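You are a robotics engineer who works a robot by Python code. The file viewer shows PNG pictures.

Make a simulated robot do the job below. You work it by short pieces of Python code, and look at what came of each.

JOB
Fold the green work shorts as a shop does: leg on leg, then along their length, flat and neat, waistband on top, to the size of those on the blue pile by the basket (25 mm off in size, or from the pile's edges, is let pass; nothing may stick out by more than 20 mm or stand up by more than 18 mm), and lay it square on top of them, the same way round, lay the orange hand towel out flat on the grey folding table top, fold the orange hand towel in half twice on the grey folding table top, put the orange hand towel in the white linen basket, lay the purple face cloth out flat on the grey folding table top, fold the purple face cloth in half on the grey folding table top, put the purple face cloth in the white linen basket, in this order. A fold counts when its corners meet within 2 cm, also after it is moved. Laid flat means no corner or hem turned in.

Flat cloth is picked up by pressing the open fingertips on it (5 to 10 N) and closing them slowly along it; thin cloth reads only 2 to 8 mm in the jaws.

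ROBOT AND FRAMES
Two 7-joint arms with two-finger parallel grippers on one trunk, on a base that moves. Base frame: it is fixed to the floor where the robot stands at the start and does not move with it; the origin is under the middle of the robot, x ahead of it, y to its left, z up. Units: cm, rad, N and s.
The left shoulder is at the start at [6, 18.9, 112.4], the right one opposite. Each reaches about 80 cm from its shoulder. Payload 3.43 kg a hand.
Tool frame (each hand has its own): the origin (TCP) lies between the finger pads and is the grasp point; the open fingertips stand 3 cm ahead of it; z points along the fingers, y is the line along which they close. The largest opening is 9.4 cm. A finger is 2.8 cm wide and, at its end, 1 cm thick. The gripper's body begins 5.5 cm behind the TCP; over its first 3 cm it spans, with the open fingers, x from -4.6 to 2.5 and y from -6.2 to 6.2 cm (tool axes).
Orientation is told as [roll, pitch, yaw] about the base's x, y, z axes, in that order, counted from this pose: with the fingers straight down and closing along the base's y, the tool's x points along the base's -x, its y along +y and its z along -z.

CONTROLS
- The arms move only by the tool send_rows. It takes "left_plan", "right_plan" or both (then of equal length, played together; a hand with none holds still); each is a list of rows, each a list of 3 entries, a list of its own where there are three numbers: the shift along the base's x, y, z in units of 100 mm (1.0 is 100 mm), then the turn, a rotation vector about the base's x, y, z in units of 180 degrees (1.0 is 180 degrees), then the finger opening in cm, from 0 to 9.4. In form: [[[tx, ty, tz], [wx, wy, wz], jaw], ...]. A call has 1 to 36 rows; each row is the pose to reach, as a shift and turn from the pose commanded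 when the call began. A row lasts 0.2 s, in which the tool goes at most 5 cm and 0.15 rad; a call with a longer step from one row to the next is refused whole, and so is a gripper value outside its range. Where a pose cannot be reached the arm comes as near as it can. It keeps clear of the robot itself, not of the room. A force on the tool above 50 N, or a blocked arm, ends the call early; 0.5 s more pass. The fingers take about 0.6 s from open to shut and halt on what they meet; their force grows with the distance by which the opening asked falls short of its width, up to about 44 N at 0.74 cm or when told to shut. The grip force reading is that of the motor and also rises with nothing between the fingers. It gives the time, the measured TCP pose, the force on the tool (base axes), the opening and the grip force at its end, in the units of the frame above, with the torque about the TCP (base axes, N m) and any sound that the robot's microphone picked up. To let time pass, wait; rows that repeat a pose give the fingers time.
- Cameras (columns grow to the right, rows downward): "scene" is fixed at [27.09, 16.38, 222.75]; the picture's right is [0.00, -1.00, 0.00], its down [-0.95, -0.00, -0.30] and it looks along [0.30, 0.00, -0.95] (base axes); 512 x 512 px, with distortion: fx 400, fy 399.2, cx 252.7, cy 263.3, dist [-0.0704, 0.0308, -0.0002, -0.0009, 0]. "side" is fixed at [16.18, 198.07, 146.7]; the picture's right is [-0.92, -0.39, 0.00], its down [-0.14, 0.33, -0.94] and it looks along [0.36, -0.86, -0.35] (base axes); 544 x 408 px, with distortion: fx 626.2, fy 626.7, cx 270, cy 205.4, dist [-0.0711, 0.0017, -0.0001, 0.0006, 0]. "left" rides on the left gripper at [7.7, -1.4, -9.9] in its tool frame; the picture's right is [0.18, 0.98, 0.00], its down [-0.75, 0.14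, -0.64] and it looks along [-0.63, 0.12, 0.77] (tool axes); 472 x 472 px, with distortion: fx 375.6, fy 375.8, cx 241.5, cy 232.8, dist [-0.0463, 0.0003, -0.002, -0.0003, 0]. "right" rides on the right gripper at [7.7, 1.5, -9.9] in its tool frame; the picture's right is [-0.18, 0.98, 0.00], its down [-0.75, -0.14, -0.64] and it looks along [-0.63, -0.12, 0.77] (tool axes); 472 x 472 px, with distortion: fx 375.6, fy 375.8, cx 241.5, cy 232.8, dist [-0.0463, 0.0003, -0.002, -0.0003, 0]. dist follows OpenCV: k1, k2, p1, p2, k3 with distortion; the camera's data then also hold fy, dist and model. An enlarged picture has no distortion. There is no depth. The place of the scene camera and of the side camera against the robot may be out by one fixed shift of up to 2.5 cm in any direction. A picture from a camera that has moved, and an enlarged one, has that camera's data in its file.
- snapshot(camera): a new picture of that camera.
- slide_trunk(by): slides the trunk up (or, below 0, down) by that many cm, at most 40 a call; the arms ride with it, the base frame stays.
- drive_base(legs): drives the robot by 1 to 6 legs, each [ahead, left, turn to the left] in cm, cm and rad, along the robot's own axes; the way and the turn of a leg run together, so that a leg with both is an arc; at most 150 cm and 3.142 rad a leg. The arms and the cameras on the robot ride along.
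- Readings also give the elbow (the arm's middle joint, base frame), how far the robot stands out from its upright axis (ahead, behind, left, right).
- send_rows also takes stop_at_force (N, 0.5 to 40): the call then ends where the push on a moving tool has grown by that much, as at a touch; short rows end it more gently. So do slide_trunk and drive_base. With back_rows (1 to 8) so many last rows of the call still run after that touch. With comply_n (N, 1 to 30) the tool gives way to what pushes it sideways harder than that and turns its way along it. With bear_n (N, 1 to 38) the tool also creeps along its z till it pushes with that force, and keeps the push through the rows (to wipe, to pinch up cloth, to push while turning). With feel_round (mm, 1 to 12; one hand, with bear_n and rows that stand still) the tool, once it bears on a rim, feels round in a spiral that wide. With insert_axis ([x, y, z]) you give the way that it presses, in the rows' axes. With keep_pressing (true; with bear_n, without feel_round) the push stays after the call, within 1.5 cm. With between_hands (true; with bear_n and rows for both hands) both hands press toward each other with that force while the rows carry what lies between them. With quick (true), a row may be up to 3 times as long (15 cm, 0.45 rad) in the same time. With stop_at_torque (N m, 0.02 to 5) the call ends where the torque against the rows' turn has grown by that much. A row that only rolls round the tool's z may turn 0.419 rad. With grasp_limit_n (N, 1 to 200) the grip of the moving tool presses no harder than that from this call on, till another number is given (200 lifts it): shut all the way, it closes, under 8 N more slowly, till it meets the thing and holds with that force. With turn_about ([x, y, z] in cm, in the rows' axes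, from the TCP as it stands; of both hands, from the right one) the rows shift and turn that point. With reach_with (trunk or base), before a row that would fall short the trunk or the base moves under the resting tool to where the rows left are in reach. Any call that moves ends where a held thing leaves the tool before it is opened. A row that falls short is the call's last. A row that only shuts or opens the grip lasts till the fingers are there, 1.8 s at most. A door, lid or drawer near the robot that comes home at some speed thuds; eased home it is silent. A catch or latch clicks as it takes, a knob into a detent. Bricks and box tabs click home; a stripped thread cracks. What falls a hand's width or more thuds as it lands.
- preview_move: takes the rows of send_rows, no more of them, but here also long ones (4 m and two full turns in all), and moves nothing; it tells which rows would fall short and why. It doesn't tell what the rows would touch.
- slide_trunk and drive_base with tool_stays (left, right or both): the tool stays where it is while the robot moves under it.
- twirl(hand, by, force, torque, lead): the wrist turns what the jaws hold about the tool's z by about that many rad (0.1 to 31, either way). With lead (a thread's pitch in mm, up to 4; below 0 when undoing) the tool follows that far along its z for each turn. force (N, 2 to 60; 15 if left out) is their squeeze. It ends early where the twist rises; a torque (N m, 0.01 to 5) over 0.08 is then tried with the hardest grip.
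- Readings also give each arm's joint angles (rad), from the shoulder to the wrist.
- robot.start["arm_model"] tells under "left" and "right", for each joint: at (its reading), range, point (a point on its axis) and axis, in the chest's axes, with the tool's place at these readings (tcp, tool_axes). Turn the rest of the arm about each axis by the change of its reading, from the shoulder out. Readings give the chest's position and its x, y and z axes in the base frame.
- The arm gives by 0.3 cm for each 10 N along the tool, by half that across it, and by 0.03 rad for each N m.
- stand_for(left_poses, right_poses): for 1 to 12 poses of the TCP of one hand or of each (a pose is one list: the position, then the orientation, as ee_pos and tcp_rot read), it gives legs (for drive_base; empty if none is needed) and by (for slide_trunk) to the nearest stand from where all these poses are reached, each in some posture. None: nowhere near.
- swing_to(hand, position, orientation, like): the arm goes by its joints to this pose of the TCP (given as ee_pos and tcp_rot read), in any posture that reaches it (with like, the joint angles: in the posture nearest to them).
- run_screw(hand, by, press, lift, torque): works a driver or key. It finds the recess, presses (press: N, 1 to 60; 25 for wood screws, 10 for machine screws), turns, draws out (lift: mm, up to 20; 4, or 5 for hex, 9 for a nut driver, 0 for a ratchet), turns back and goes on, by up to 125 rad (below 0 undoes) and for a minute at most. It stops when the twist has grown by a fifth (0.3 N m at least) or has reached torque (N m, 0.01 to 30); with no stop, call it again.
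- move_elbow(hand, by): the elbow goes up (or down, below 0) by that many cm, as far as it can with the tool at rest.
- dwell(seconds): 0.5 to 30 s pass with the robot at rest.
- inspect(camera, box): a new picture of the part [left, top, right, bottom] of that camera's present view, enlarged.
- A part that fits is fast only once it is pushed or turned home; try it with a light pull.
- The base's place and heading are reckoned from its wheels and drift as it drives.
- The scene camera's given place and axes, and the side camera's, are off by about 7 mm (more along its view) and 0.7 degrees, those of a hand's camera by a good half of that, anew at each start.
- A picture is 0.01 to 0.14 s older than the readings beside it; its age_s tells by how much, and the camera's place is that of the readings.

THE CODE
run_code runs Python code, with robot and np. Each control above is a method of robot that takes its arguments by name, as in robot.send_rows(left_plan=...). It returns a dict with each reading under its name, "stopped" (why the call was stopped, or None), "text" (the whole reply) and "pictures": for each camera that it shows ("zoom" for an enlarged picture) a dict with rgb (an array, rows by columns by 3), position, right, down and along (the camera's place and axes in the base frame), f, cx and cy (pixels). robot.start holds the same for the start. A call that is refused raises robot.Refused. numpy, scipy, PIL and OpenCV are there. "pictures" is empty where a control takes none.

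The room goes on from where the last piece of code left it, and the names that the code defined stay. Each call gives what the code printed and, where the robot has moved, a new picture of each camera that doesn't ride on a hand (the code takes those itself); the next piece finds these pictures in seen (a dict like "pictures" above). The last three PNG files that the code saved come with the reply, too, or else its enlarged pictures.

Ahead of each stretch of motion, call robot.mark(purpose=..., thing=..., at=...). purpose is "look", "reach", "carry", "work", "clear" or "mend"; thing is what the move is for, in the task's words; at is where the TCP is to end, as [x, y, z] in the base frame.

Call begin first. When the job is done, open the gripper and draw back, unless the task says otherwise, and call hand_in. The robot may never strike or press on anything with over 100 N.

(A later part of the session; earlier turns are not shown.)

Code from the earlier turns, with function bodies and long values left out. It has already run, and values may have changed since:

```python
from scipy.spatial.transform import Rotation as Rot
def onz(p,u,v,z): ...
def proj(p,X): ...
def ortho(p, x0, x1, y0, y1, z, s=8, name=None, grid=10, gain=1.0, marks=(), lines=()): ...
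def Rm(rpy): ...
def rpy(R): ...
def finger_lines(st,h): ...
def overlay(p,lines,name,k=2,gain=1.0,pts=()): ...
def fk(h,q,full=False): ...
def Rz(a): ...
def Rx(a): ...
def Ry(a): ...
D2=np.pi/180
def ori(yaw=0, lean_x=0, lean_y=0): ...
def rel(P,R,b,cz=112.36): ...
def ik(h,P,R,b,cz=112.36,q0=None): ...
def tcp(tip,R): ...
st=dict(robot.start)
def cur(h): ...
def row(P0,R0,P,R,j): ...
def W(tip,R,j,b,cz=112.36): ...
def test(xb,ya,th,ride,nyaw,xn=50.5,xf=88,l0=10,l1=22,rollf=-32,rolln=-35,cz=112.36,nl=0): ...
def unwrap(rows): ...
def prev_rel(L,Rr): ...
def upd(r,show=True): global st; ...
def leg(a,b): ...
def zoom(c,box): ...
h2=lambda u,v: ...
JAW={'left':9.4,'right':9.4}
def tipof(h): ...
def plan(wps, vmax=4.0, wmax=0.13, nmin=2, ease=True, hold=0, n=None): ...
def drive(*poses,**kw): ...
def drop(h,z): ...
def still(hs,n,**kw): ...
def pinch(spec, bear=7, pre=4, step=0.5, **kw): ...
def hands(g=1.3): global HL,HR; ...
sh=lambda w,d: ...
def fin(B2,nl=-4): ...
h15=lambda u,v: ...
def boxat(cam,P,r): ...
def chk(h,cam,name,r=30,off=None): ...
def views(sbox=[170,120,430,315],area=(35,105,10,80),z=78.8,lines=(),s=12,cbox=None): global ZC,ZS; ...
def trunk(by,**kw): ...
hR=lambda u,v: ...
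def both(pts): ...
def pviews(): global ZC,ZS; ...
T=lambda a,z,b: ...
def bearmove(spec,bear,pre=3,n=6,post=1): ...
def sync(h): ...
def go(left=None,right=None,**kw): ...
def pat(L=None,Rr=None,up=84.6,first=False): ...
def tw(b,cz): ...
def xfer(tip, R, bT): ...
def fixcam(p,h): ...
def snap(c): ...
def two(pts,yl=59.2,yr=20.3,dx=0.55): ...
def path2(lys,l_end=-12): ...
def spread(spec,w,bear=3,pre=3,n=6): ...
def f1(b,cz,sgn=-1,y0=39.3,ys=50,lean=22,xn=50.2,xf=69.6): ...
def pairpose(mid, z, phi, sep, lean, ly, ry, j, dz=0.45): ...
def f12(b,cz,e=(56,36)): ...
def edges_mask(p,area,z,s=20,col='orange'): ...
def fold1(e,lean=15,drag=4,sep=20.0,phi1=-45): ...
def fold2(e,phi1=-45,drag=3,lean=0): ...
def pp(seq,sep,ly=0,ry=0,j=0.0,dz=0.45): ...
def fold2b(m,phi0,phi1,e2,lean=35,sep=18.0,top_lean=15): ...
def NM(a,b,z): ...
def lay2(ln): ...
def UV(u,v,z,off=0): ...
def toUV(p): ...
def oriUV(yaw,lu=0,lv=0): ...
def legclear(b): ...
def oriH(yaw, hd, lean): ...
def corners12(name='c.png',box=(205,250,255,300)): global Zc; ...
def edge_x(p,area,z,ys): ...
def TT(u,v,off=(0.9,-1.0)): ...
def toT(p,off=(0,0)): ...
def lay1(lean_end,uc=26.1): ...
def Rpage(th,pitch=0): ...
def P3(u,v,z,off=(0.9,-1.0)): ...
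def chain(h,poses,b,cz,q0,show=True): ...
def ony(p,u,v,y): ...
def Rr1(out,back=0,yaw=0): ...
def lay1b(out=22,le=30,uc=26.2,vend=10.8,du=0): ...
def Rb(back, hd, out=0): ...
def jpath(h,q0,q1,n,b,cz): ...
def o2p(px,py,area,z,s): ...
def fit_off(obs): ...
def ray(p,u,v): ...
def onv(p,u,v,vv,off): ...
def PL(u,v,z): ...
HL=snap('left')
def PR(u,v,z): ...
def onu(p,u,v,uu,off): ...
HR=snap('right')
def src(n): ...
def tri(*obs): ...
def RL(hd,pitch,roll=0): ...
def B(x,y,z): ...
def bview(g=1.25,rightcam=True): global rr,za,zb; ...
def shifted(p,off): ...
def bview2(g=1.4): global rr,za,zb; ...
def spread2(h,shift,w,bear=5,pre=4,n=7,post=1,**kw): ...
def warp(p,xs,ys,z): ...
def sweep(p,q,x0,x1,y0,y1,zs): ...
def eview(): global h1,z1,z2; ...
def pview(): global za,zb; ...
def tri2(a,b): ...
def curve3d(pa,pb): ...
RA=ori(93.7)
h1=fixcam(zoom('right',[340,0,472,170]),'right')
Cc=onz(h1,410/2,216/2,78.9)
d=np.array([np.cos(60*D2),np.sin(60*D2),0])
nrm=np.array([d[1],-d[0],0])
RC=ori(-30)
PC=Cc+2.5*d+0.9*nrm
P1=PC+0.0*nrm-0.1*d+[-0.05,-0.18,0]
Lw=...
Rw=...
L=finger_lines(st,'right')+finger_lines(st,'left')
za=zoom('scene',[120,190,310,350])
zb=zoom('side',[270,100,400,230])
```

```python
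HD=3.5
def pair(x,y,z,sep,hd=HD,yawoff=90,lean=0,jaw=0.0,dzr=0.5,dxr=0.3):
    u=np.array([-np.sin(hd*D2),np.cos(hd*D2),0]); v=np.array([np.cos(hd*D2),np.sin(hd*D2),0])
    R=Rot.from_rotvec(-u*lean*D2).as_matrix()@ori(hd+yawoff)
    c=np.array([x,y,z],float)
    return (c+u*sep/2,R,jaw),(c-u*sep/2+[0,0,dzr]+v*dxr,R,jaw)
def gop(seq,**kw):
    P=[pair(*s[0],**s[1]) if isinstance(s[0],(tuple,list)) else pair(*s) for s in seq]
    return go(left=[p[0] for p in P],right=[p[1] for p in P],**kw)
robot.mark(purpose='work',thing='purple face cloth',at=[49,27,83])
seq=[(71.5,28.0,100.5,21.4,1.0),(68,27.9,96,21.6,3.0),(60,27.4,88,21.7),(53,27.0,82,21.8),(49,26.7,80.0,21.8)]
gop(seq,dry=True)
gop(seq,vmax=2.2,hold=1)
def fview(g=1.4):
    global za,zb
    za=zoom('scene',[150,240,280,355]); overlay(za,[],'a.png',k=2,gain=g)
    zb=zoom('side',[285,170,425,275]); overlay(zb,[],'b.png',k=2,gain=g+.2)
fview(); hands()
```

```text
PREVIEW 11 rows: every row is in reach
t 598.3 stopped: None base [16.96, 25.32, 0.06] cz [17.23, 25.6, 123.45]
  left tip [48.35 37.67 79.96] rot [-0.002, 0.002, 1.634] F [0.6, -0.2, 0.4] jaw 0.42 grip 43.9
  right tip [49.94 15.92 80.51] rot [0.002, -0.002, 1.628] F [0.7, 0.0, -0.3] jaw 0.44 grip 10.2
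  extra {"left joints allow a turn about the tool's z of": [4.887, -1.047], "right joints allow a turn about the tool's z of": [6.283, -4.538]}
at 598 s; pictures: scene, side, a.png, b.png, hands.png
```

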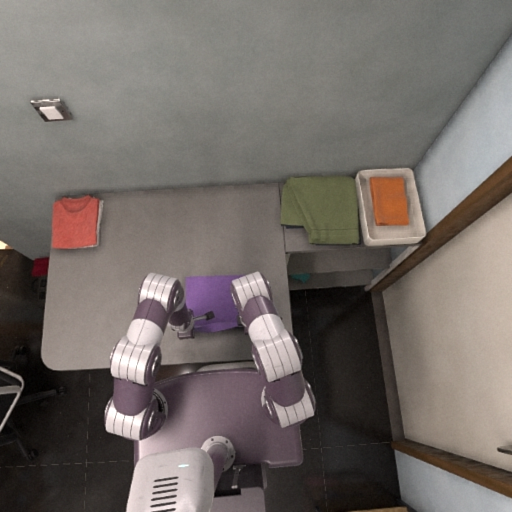

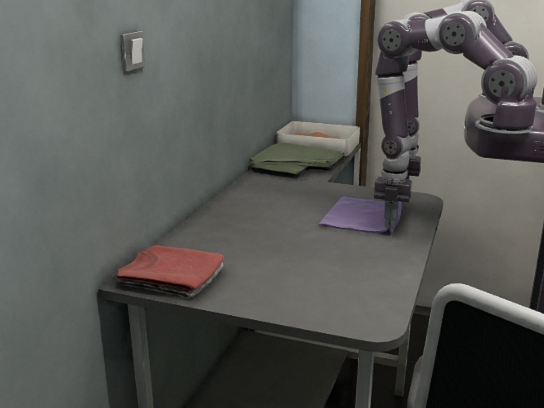

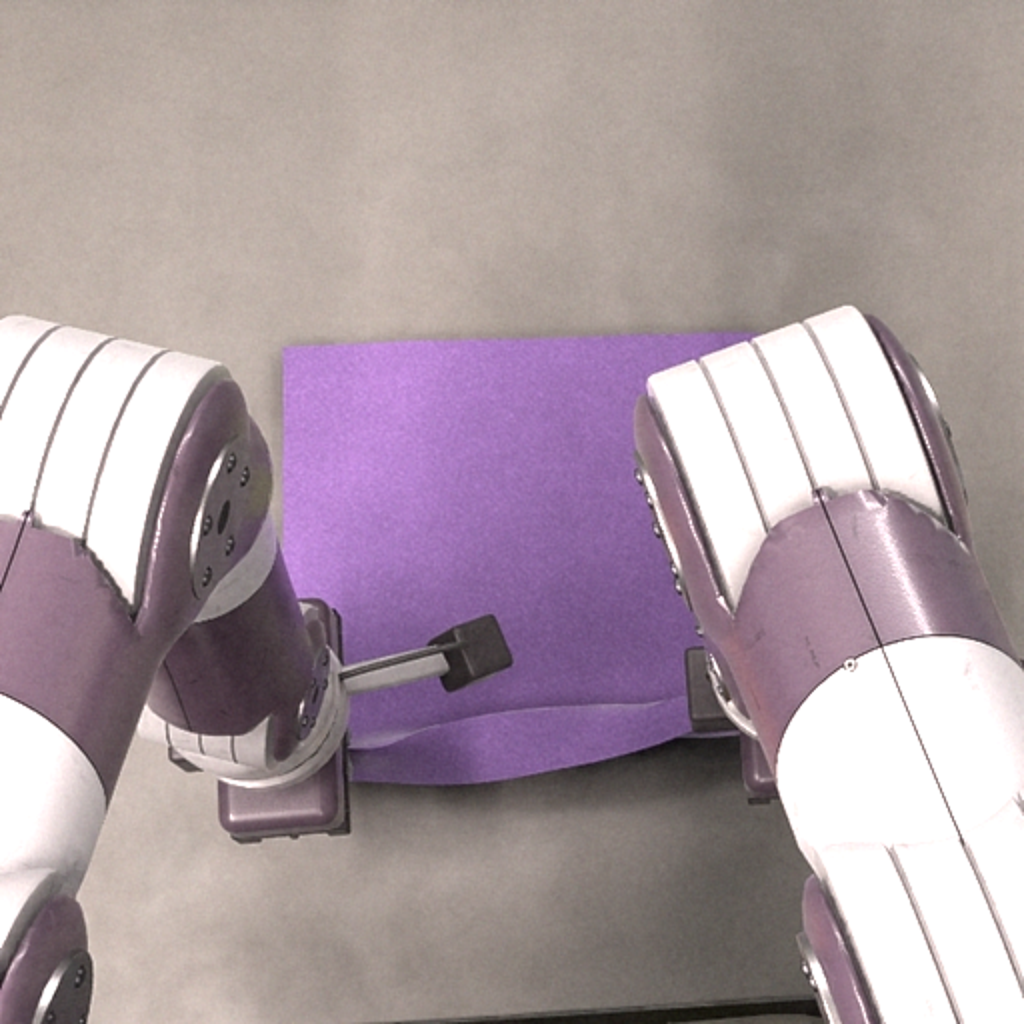

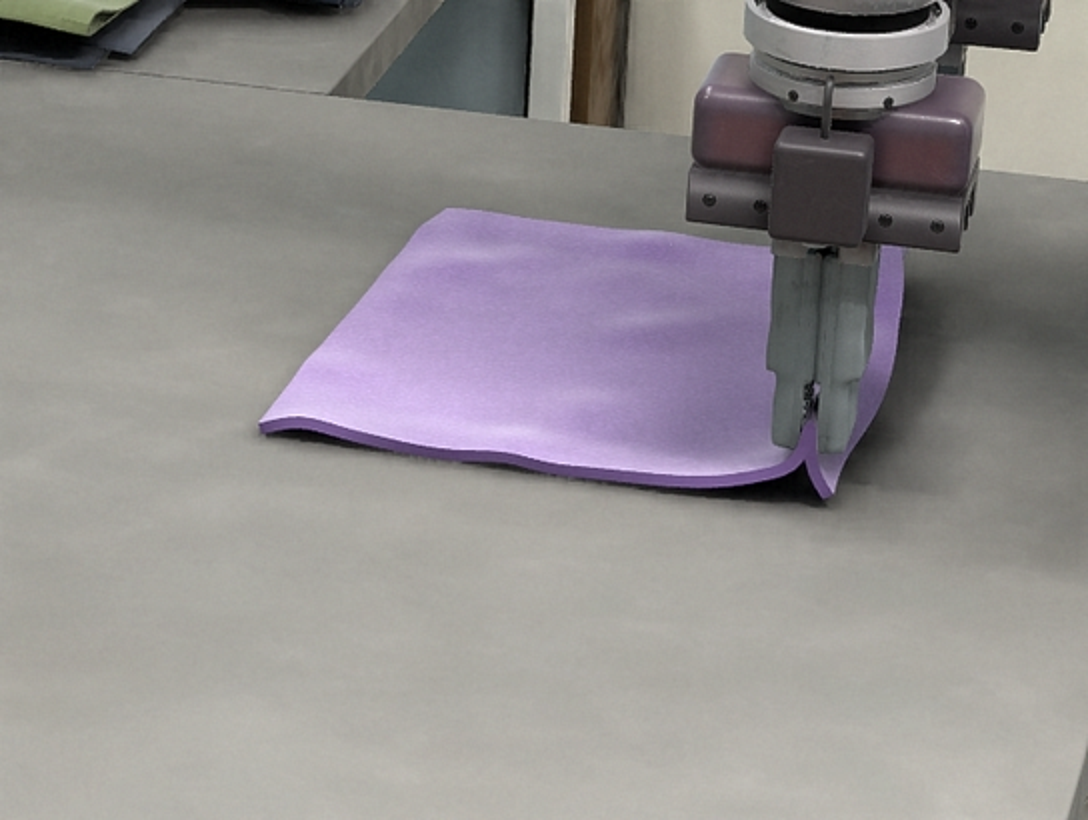

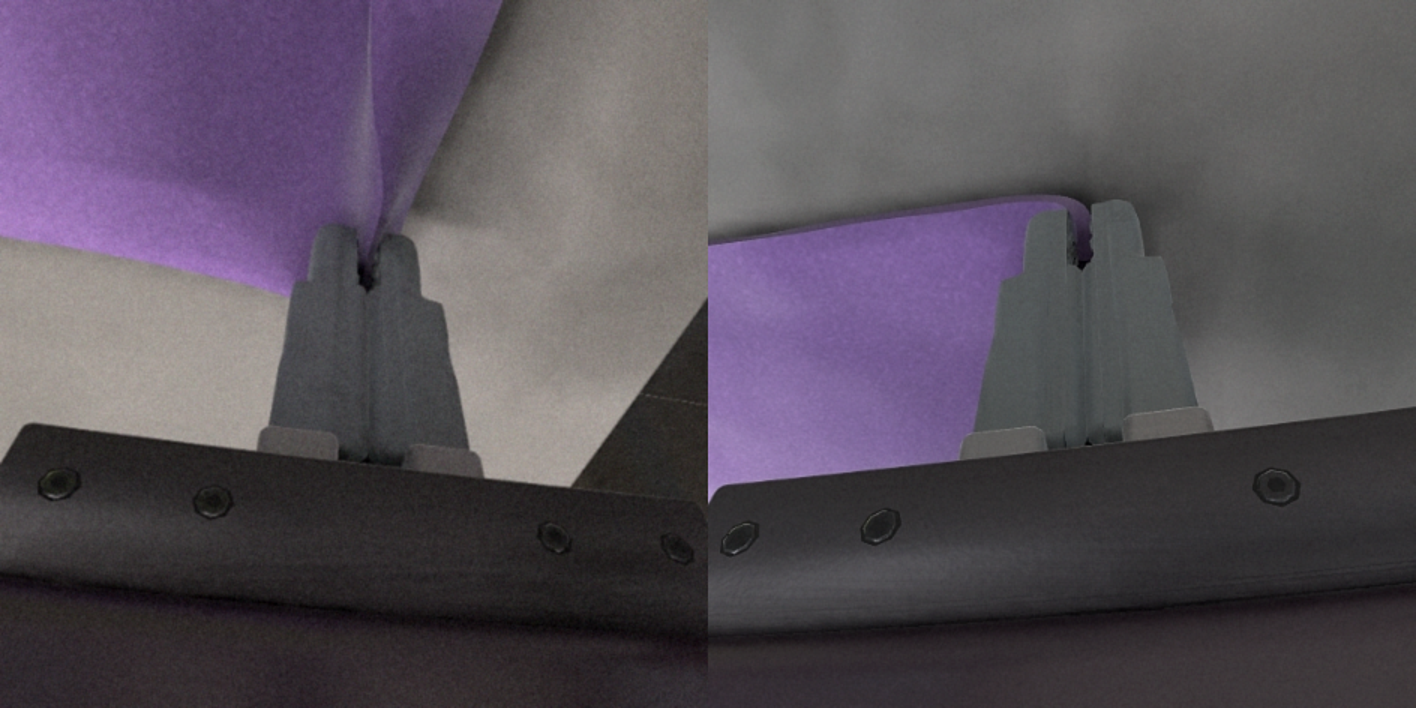

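```python
print(st['time'], tipof('left'), tipof('right'), JAW)
robot.mark(purpose='clear',thing='purple face cloth',at=[50,27,90])
def PS(x,y,z,sep,**k): return ((x,y,z,sep),k)
gop([PS(48.2,26.65,80.7,21.8,jaw=3.0),PS(47.0,26.6,81.4,21.8,jaw=6.0)],n=5,ease=False,hold=1)
gop([PS(48.5,26.7,87,21.8,jaw=5.0)],vmax=2.5,hold=1)
fview(); hands()
```

```text
598.3 [48.35 37.67 79.96] [49.94 15.92 80.51] {'left': 0.0, 'right': 0.0}
t 599.9 stopped: None base [16.96, 25.32, 0.06] cz [17.21, 25.6, 123.44]
  left tip [46.32 37.56 81.42] rot [0.0, 0.002, 1.632] F [0.3, 0.2, 0.1] jaw 6.03 grip 0.1
  right tip [47.99 15.89 81.91] rot [0.005, -0.002, 1.628] F [0.5, -0.4, 0.1] jaw 6.03 grip 0.0
  extra {"left joints allow a turn about the tool's z of": [4.887, -1.047], "right joints allow a turn about the tool's z of": [6.283, -4.538]}
t 601.0 stopped: None base [16.96, 25.32, 0.06] cz [17.21, 25.6, 123.44]
  left tip [47.85 37.68 87.01] rot [0.002, 0.001, 1.634] F [0.2, 0.2, 0.3] jaw 5.02 grip 0.0
  right tip [49.47 15.91 87.52] rot [-0.004, -0.002, 1.628] F [0.2, -0.3, 0.0] jaw 5.04 grip 0.1
  extra {"left joints allow a turn about the tool's z of": [6.283, -3.84], "right joints allow a turn about the tool's z of": [6.283, -4.538]}
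at 601 s; pictures: scene, side, a.png, b.png, hands.png
```

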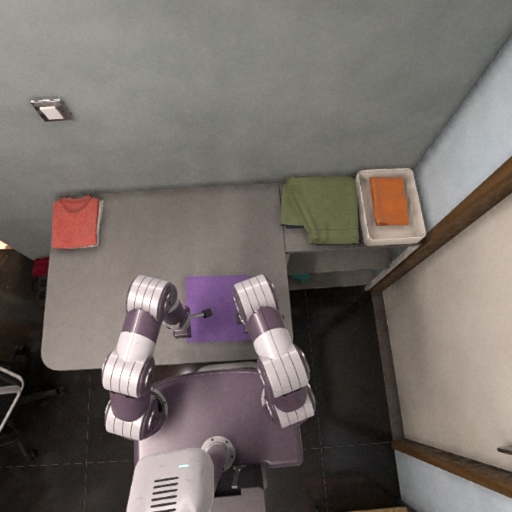

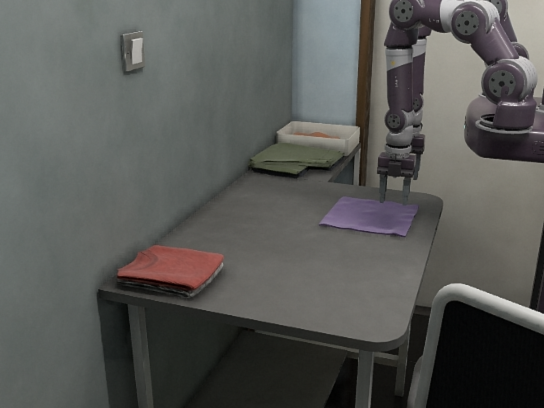

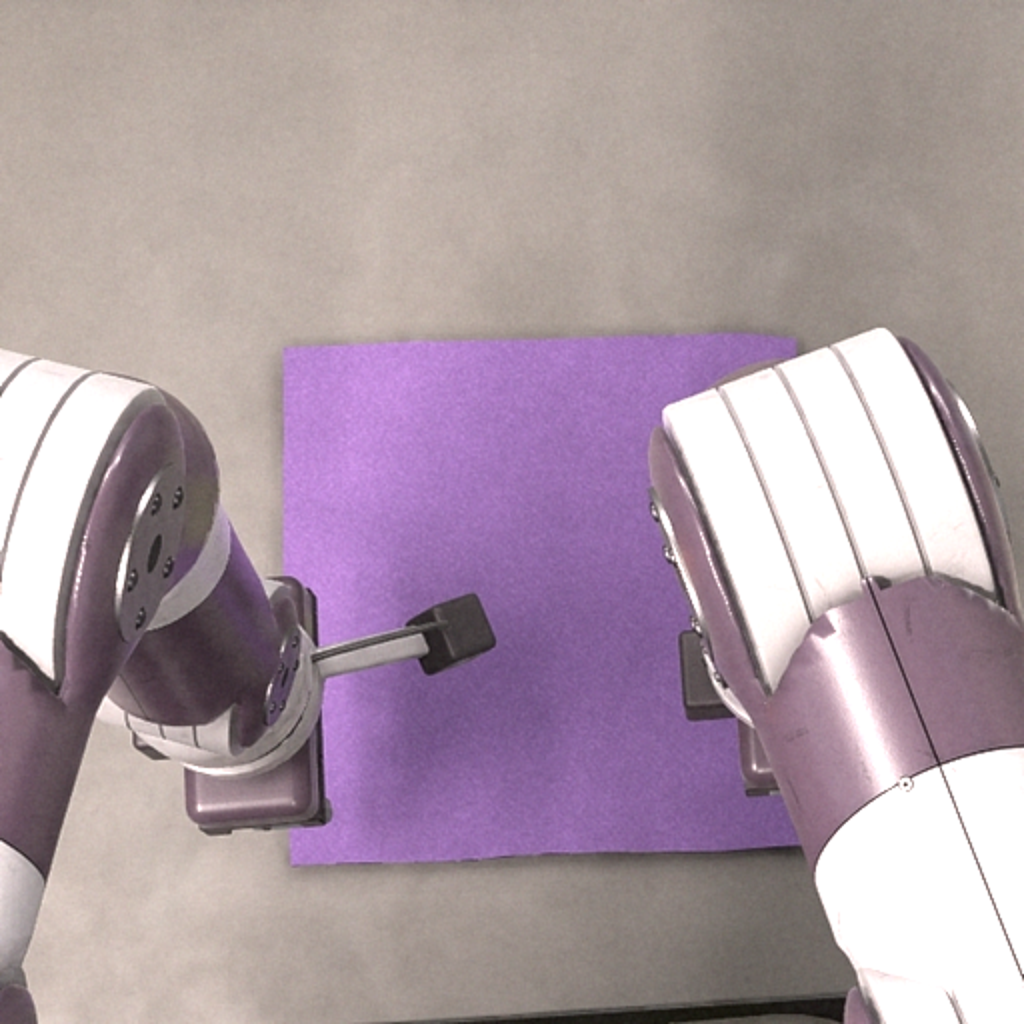

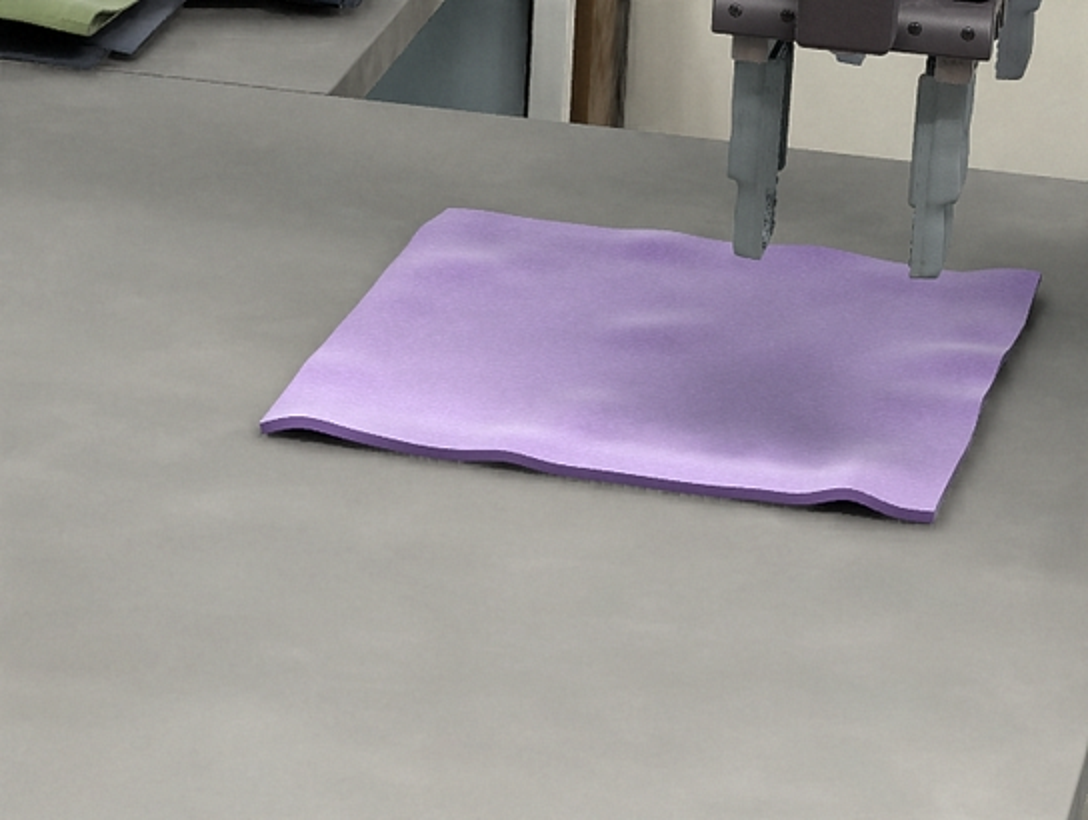

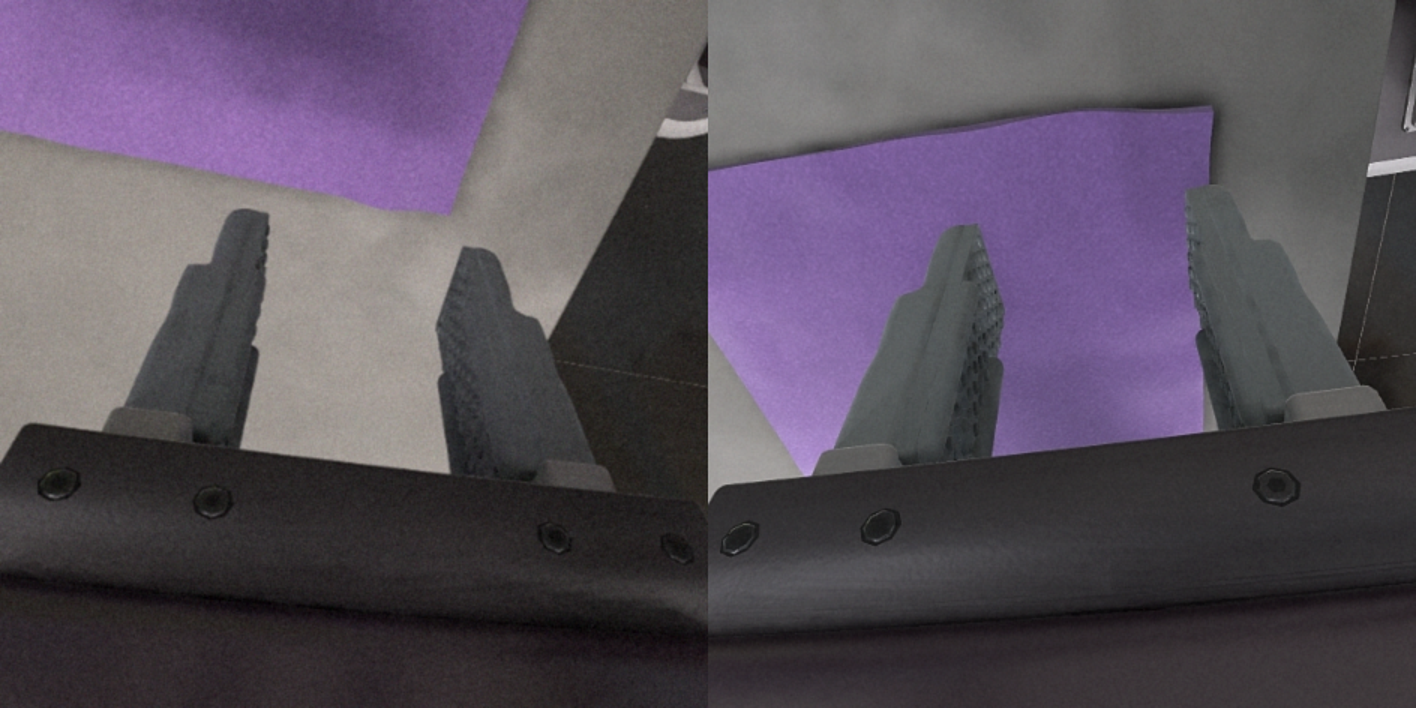

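```python
zt=78.65
FLc=onz(za,283/2,348/2,zt); FRc=onz(za,796/2,339/2,zt); NLc=onz(za,290/2,864/2,zt); 
print('scene FL',FLc,'FR',FRc,'NL',NLc,'near edge pt',onz(za,798/2,846/2,zt),'far mid',onz(za,540/2,339/2,zt),onz(za,740/2,333/2,zt),'near mid',onz(za,550/2,853/2,zt))
print('side',[onz(zb,u/2,v/2,zt) for u,v in [(260,422),(447,208),(935,512),(1041,271)]])
k=1.5
print('HL NL',onz(HL,450/k,214/k,78.4),'near edge',onz(HL,527/k,2/k,78.4),'left edge',onz(HL,2/k,131/k,78.4))
print('HR NR',onz(HR,(1211-708)/k,112/k,78.95),'near',onz(HR,(1203-708)/k,420/k,78.9),'right edge',onz(HR,(712-708)/k,171/k,78.9),'far edge',onz(HR,(712-708)/k,338/k,78.9),onz(HR,(800-708)/k,472/k,78.9))
```

```text
scene FL [67.32 41.66 78.65] FR [67.85 17.16 78.65] NL [43.01 40.02 78.65] near edge pt [43.89 16.95 78.65] far mid [67.81 29.39 78.65] [68.14 19.84 78.65] near mid [43.54 28.23 78.65]
side [array([67.61, 41.21, 78.65]), array([67.96, 16.32, 78.65]), array([43.09, 39.81, 78.65]), array([44.07, 14.18, 78.65])]
HL NL [43.67 39.41 78.4 ] near edge [43.8  31.64 78.4 ] left edge [61.15 40.33 78.4 ]
HR NR [44.66 15.6  78.95] near [44.55 32.53 78.9 ] right edge [64.33 15.41 78.9 ] far edge [68.9  23.47 78.9 ] [69.18 34.18 78.9 ]
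at 601 s; pictures: none, as the robot has not moved
```

```python
RM=ori(92.0)
robot.mark(purpose='reach',thing='purple face cloth',at=[56.2,27.7,81.5])
Lw=[(np.array([55.8,37.45,84.5]),RM,5.0)]; Rw=[(np.array([56.6,18.0,85.0]),RM,5.0)]
go(left=Lw,right=Rw,vmax=2.5,hold=2)
hands()
L=finger_lines(st,'right')+finger_lines(st,'left')
zb=zoom('side',[300,170,425,265]); overlay(zb,L,'b.png',k=2,gain=1.6)
za=zoom('scene',[150,240,280,355]); overlay(za,L,'a.png',k=2,gain=1.4)
```

```text
t 602.7 stopped: None base [16.96, 25.32, 0.06] cz [17.26, 25.61, 123.44]
  left tip [55.77 37.59 84.45] rot [0.002, -0.002, 1.606] F [0.4, 0.1, 0.2] jaw 5.02 grip 0.0
  right tip [56.61 18.12 85.  ] rot [0.0, 0.003, 1.604] F [-0.1, -0.6, 0.1] jaw 5.04 grip 0.1
  extra {'left_mean force': [0.44, 0.27, 0.03], 'right_mean force': [0.11, -0.32, -0.15], "left joints allow a turn about the tool's z of": [4.712, -1.222], "right joints allow a turn about the tool's z of": [4.189, -1.745]}
at 603 s; pictures: scene, side, hands.png, b.png, a.png
```

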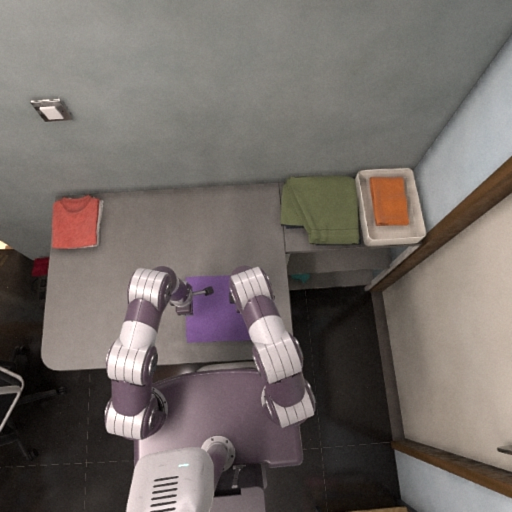

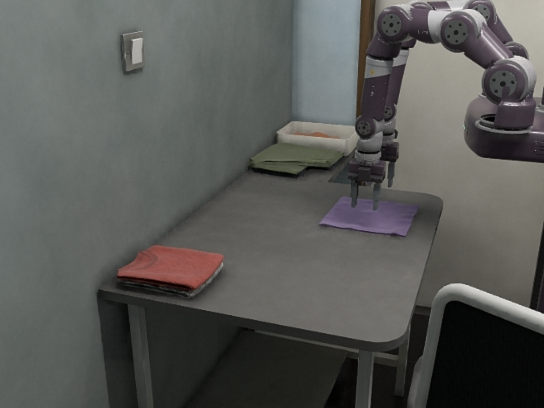

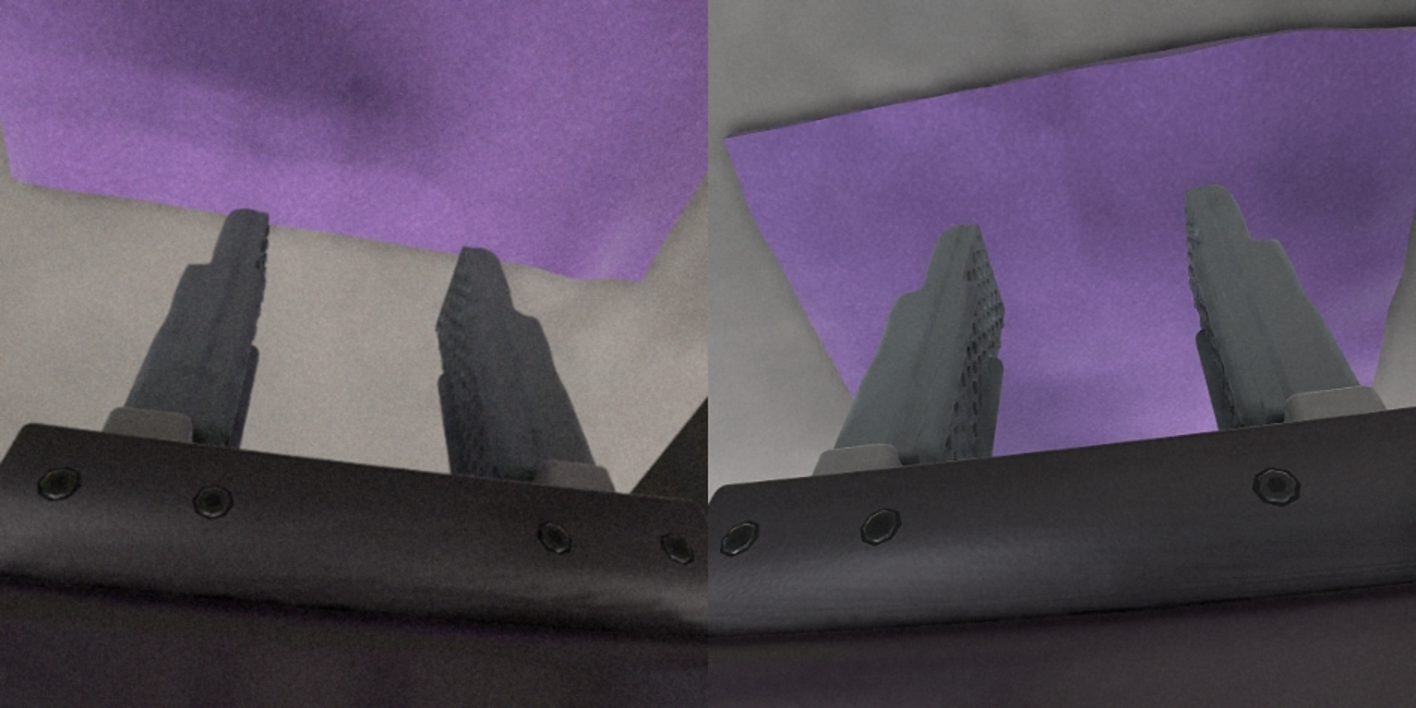

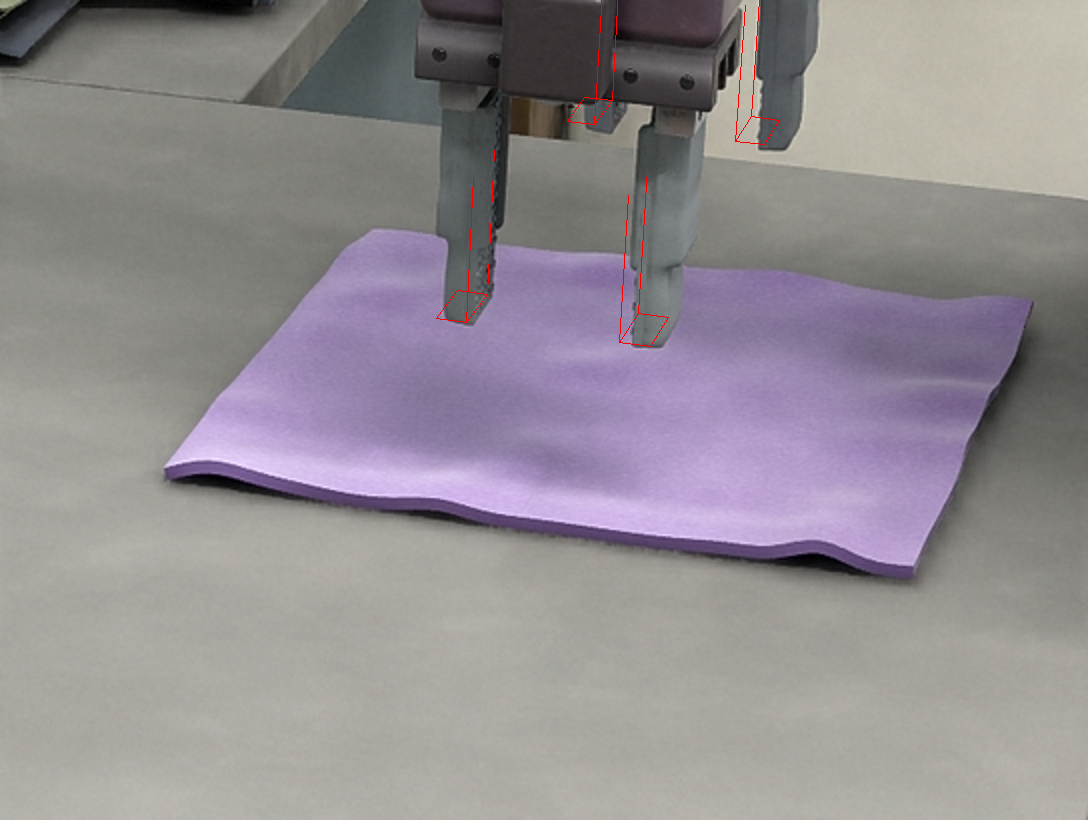

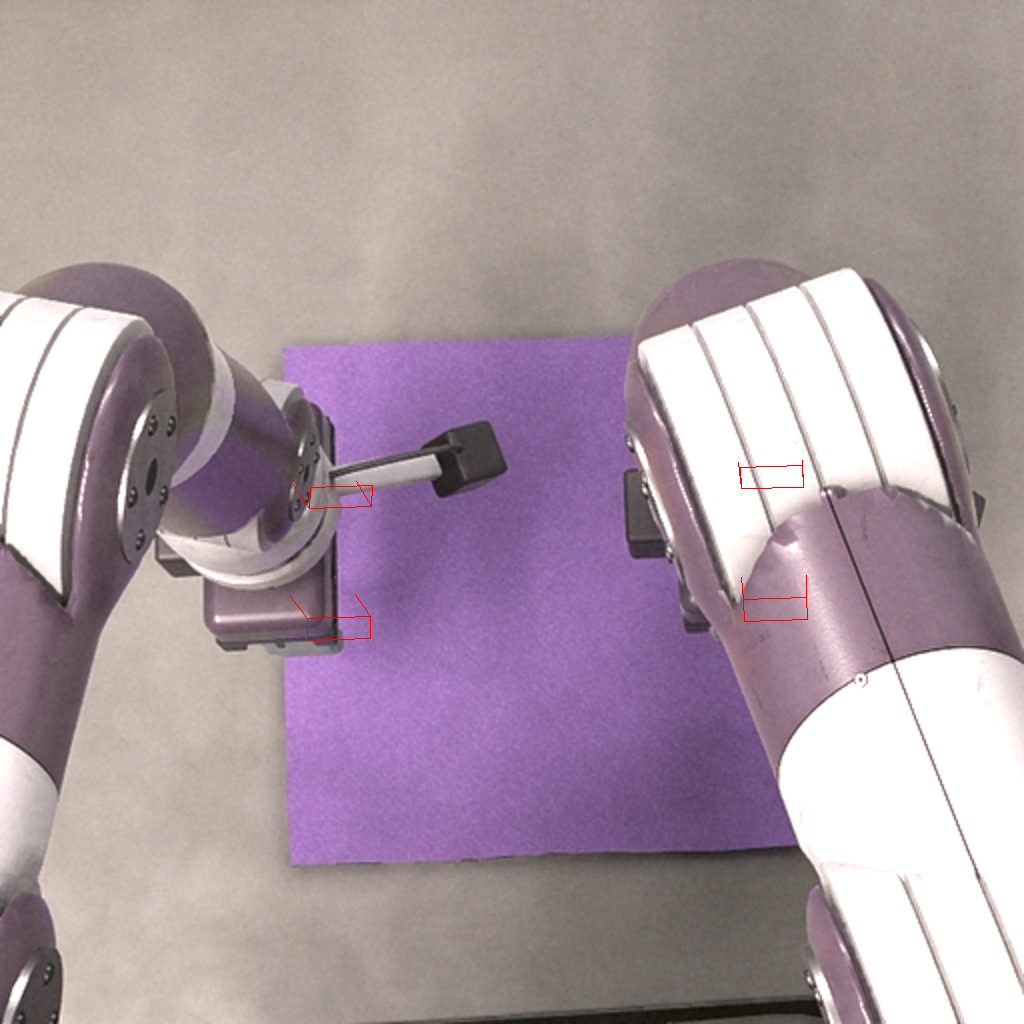

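```python
k=1.5
a=onz(HL,12/k,179/k,78.4); b=onz(HL,639/k,283/k,78.4); print('L far',a,'near',b,'mid',(a+b)/2,np.linalg.norm(a-b), 'edge',onz(HL,330/k,230/k,78.4))
print('L near edge',onz(HL,706/k,178/k,78.4),'far edge',onz(HL,2/k,135/k,78.4))
a=onz(HR,(727-708)/k,138/k,78.9); print('R far corner',a,[onz(HR,(u-708)/k,v/k,78.9) for u,v in [(748,205),(790,290),(848,392)]],'near',[onz(HR,(u-708)/k,v/k,78.9) for u,v in [(1413,228),(1395,300),(1376,380)]])
# side camera: finger centre against hems along the finger's line
fl=ony(zb,474/2,324/2,40.2); nl=ony(zb,634/2,346/2,40.1); print('left fingers inner',fl,nl,(fl+nl)/2)
fr=ony(zb,613/2,133/2,21.0); nr=ony(zb,759/2,149/2,20.9); print('right fingers inner',fr,nr,(fr+nr)/2)
print([onz(zb,u/2,v/2,78.65) for u,v in [(165,469),(915,567),(373,230),(1032,299),(335,265),(1015,355)]])
print('scene left near finger',onz(za,343/2,652/2,84.7),onz(za,371/2,638/2,84.45))
```

```text
L far [67.69 40.37 78.4 ] near [43.96 39.52 78.4 ] mid [55.83 39.95 78.4 ] 23.752468457506648 edge [56.47 39.9  78.4 ]
L near edge [43.97 35.04 78.4 ] far edge [67.76 38.82 78.4 ]
R far corner [68.48 15.43 78.9 ] [array([69.03, 17.81, 78.9 ]), array([69.24, 21.55, 78.9 ]), array([69.21, 27.41, 78.9 ])] near [array([44.72, 22.46, 78.9 ]), array([44.69, 25.8 , 78.9 ]), array([44.6 , 30.38, 78.9 ])]
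left fingers inner [57.65 40.2  84.84] [52.44 40.1  84.83] [55.05 40.15 84.84]
right fingers inner [58.04 21.   85.21] [52.87 20.9  85.28] [55.46 20.95 85.25]
[array([67.54, 41.38, 78.65]), array([43.08, 39.81, 78.65]), array([67.91, 16.42, 78.65]), array([44.09, 14.19, 78.65]), array([68.1 , 20.55, 78.65]), array([43.62, 19.99, 78.65])]
scene left near finger [51.64 37.17 84.7 ] [52.31 35.99 84.45]
at 603 s; pictures: none, as the robot has not moved
```

```python
pl=np.array([55.88,37.3,78.85]); pr=np.array([56.82,17.95,79.35])
go(left=[(pl,RM,5.0)],right=[(pr,RM,5.0)],vmax=2.0)
print(tipof('left'),tipof('right'))
pinch({'left':(0,0,0),'right':(0,0,0)},bear=7.5)
ok=st['left_gripper_width']>0.25 and st['right_gripper_width']>0.25
print(ok)
if ok:
    robot.mark(purpose='work',thing='purple face cloth',at=[54,27.6,93])
    go(left=[(np.array([54,37.35,90.3]),RM,0.0)],right=[(np.array([54.9,17.8,90.8]),RM,0.0)],vmax=2.0,hold=2)
hands()
zb=zoom('side',[315,155,425,250]); overlay(zb,[],'b.png',k=2,gain=1.6)
za=zoom('scene',[160,255,270,345]); overlay(za,[],'a.png',k=2,gain=1.4)
```

```text
t 603.8 stopped: None base [16.96, 25.32, 0.06] cz [17.28, 25.61, 123.44]
  left tip [55.87 37.41 78.86] rot [0.002, -0.002, 1.604] F [0.1, 0.3, 0.1] jaw 5.02 grip 0.0
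  right tip [56.78 18.07 79.36] rot [0.0, 0.003, 1.604] F [0.1, -0.5, 0.1] jaw 5.04 grip 0.1
  extra {"left joints allow a turn about the tool's z of": [6.283, -4.014], "right joints allow a turn about the tool's z of": [4.189, -1.745]}
[55.87 37.41 78.86] [56.78 18.07 79.36]
t 613.8 stopped: None base [16.96, 25.32, 0.06] cz [17.13, 25.63, 123.44]
  left tip [55.84 37.42 78.26] rot [-0.002, 0.0, 1.608] F [0.3, 0.3, 7.6] jaw 0.52 grip 10.9
  right tip [56.88 18.1  78.54] rot [-0.002, -0.002, 1.602] F [0.6, 0.6, 6.8] jaw 0.42 grip 44.1
  extra {'left_mean force': [0.33, 0.35, 6.95], 'right_mean force': [0.36, 0.03, 6.48], "left joints allow a turn about the tool's z of": [6.283, -4.014], "right joints allow a turn about the tool's z of": [4.189, -1.745]}
True
t 616.0 stopped: None base [16.96, 25.32, 0.06] cz [17.23, 25.61, 123.45]
  left tip [54.07 37.32 90.35] rot [0.0, 0.0, 1.606] F [0.5, -0.3, 0.0] jaw 0.52 grip 10.1
  right tip [54.85 17.78 90.76] rot [0.0, -0.002, 1.609] F [0.2, 0.7, -0.4] jaw 0.39 grip 44.3
  extra {'left_mean force': [0.19, -0.6, 0.1], 'right_mean force': [0.21, 0.57, -0.09], "left joints allow a turn about the tool's z of": [4.712, -1.222], "right joints allow a turn about the tool's z of": [4.189, -1.745]}
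at 618 s; pictures: scene, side, hands.png, b.png, a.png
```

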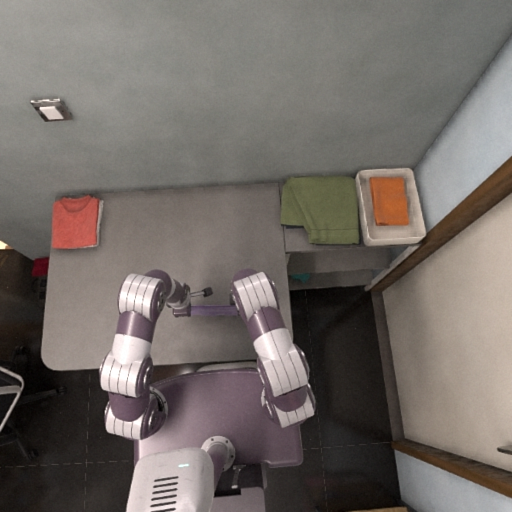

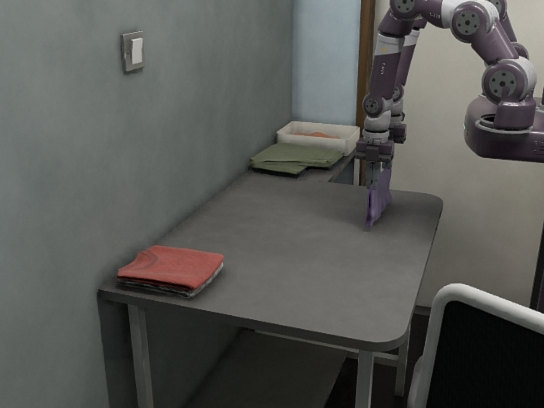

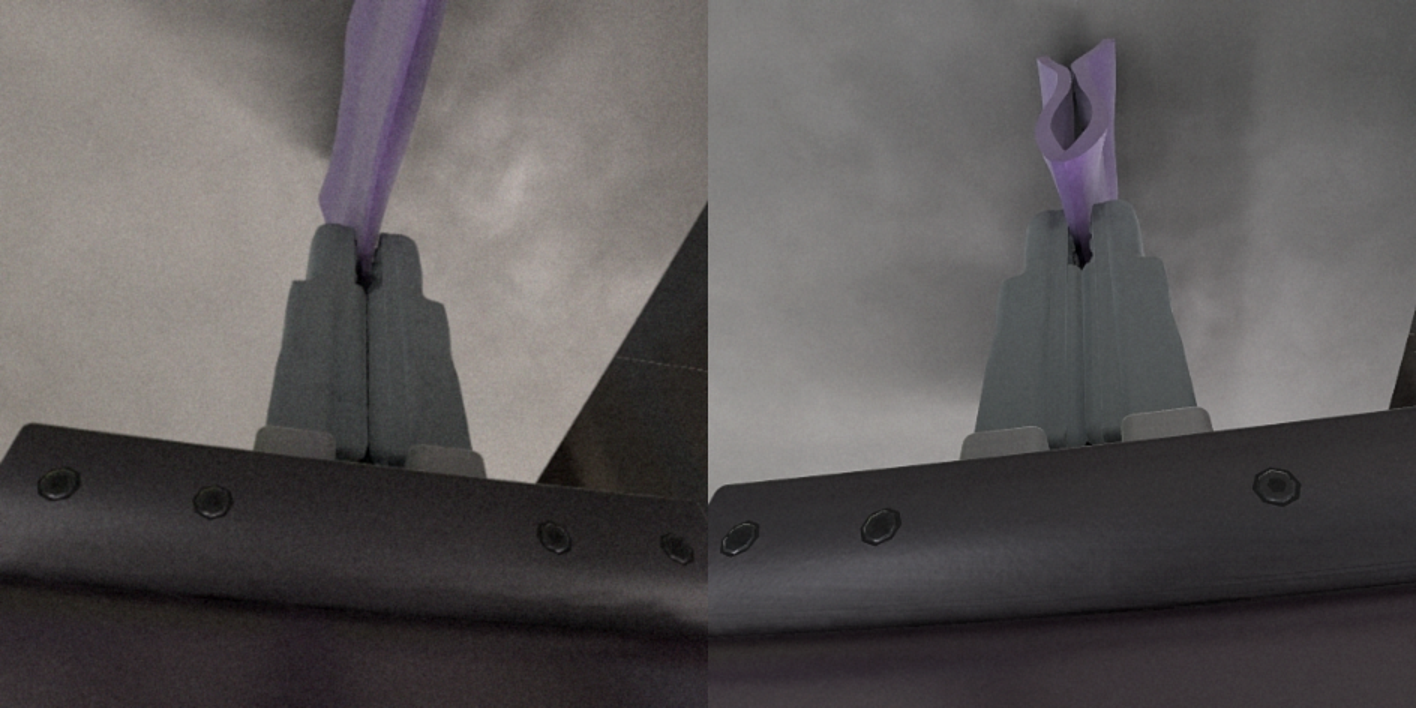

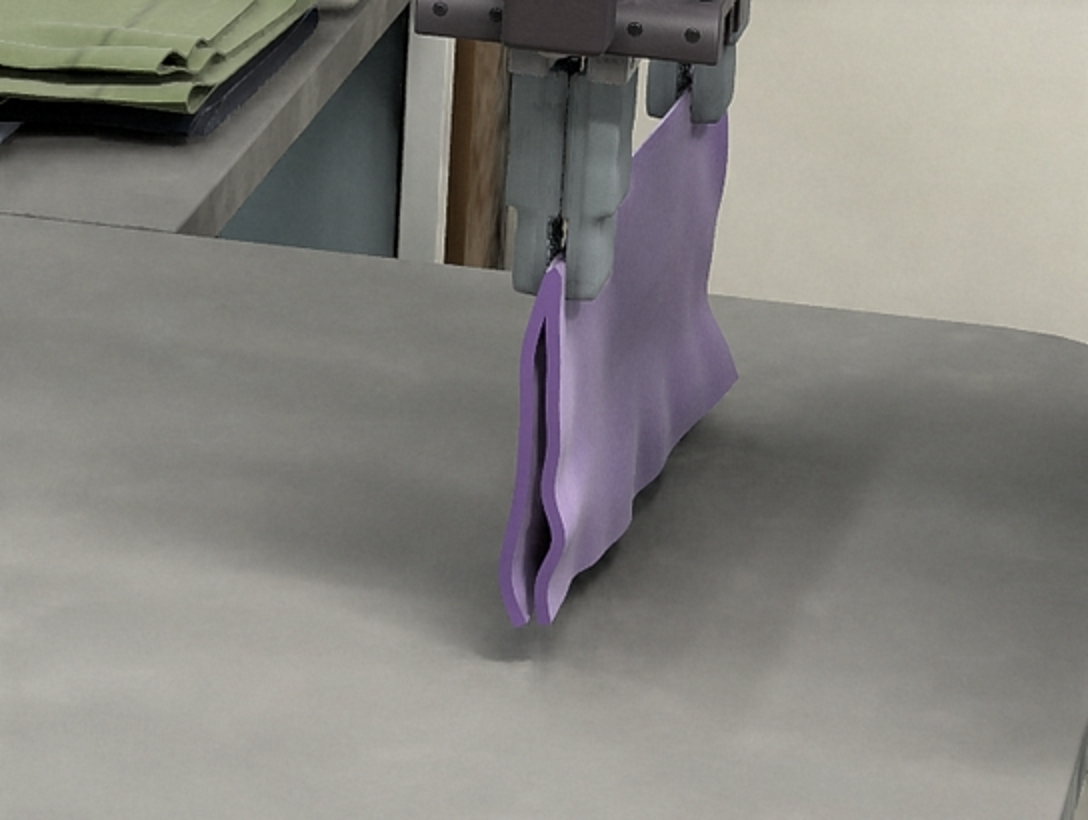

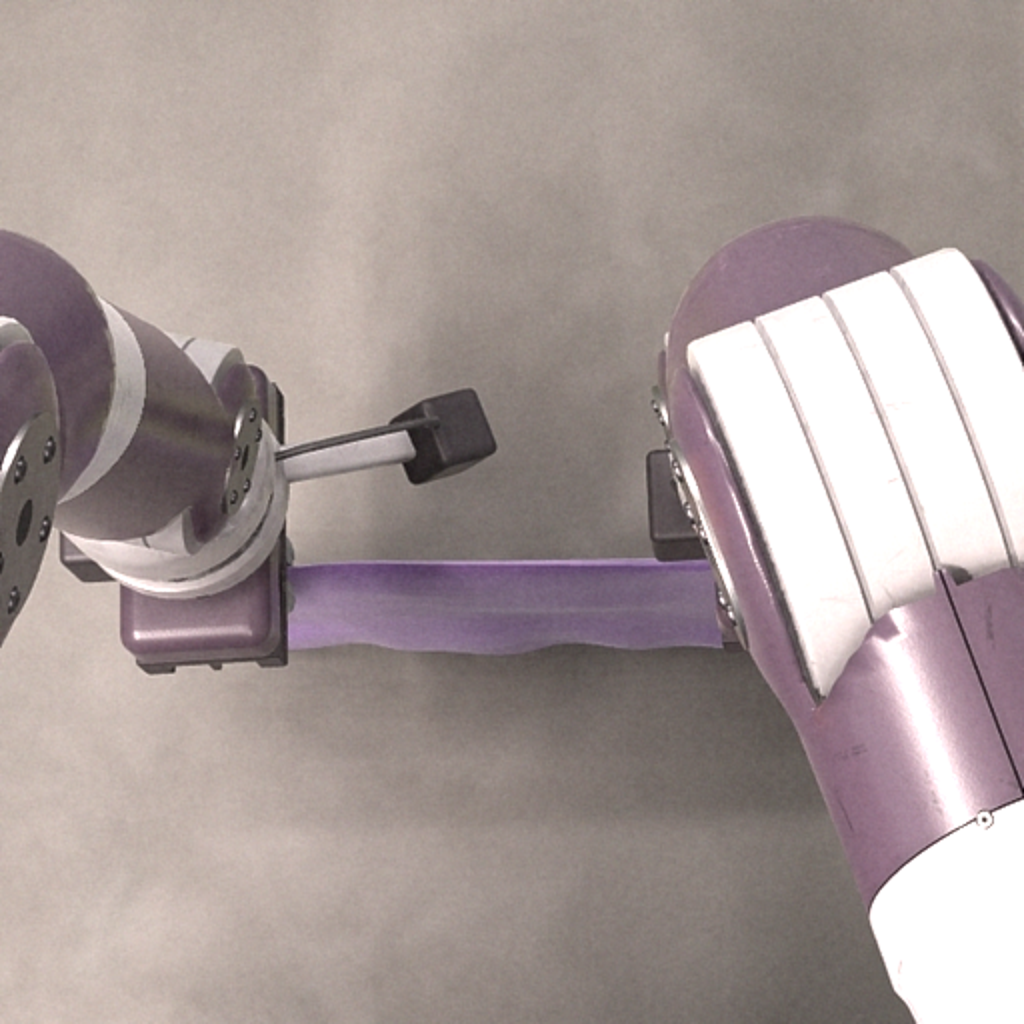

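```python
def PF(x,z,jaw=0.0,y=27.55): return ((x,y+(x-54.4)*0.035,z,19.45),dict(hd=2.0,jaw=jaw,dzr=0.35,dxr=0.15))
seq=[PF(56.2,88.6),PF(59.5,86.8),PF(62.7,84.2),PF(65.2,81.6),PF(66.3,79.9)]
gop(seq,vmax=1.5,hold=1)
hands()
zb=zoom('side',[305,170,415,255]); overlay(zb,[],'b.png',k=2,gain=1.6)
za=zoom('scene',[160,245,270,335]); overlay(za,[],'a.png',k=2,gain=1.4)
```

```text
t 621.2 stopped: None base [16.96, 25.32, 0.06] cz [17.32, 25.63, 123.43]
  left tip [65.99 37.67 79.93] rot [0.002, 0.0, 1.606] F [0.4, 0.3, 0.1] jaw 0.52 grip 9.6
  right tip [66.75 18.26 80.18] rot [0.002, 0.0, 1.609] F [0.0, 0.0, -0.3] jaw 0.42 grip 43.7
  extra {"left joints allow a turn about the tool's z of": [4.712, -1.222], "right joints allow a turn about the tool's z of": [4.363, -1.571]}
at 621 s; pictures: scene, side, hands.png, b.png, a.png
```

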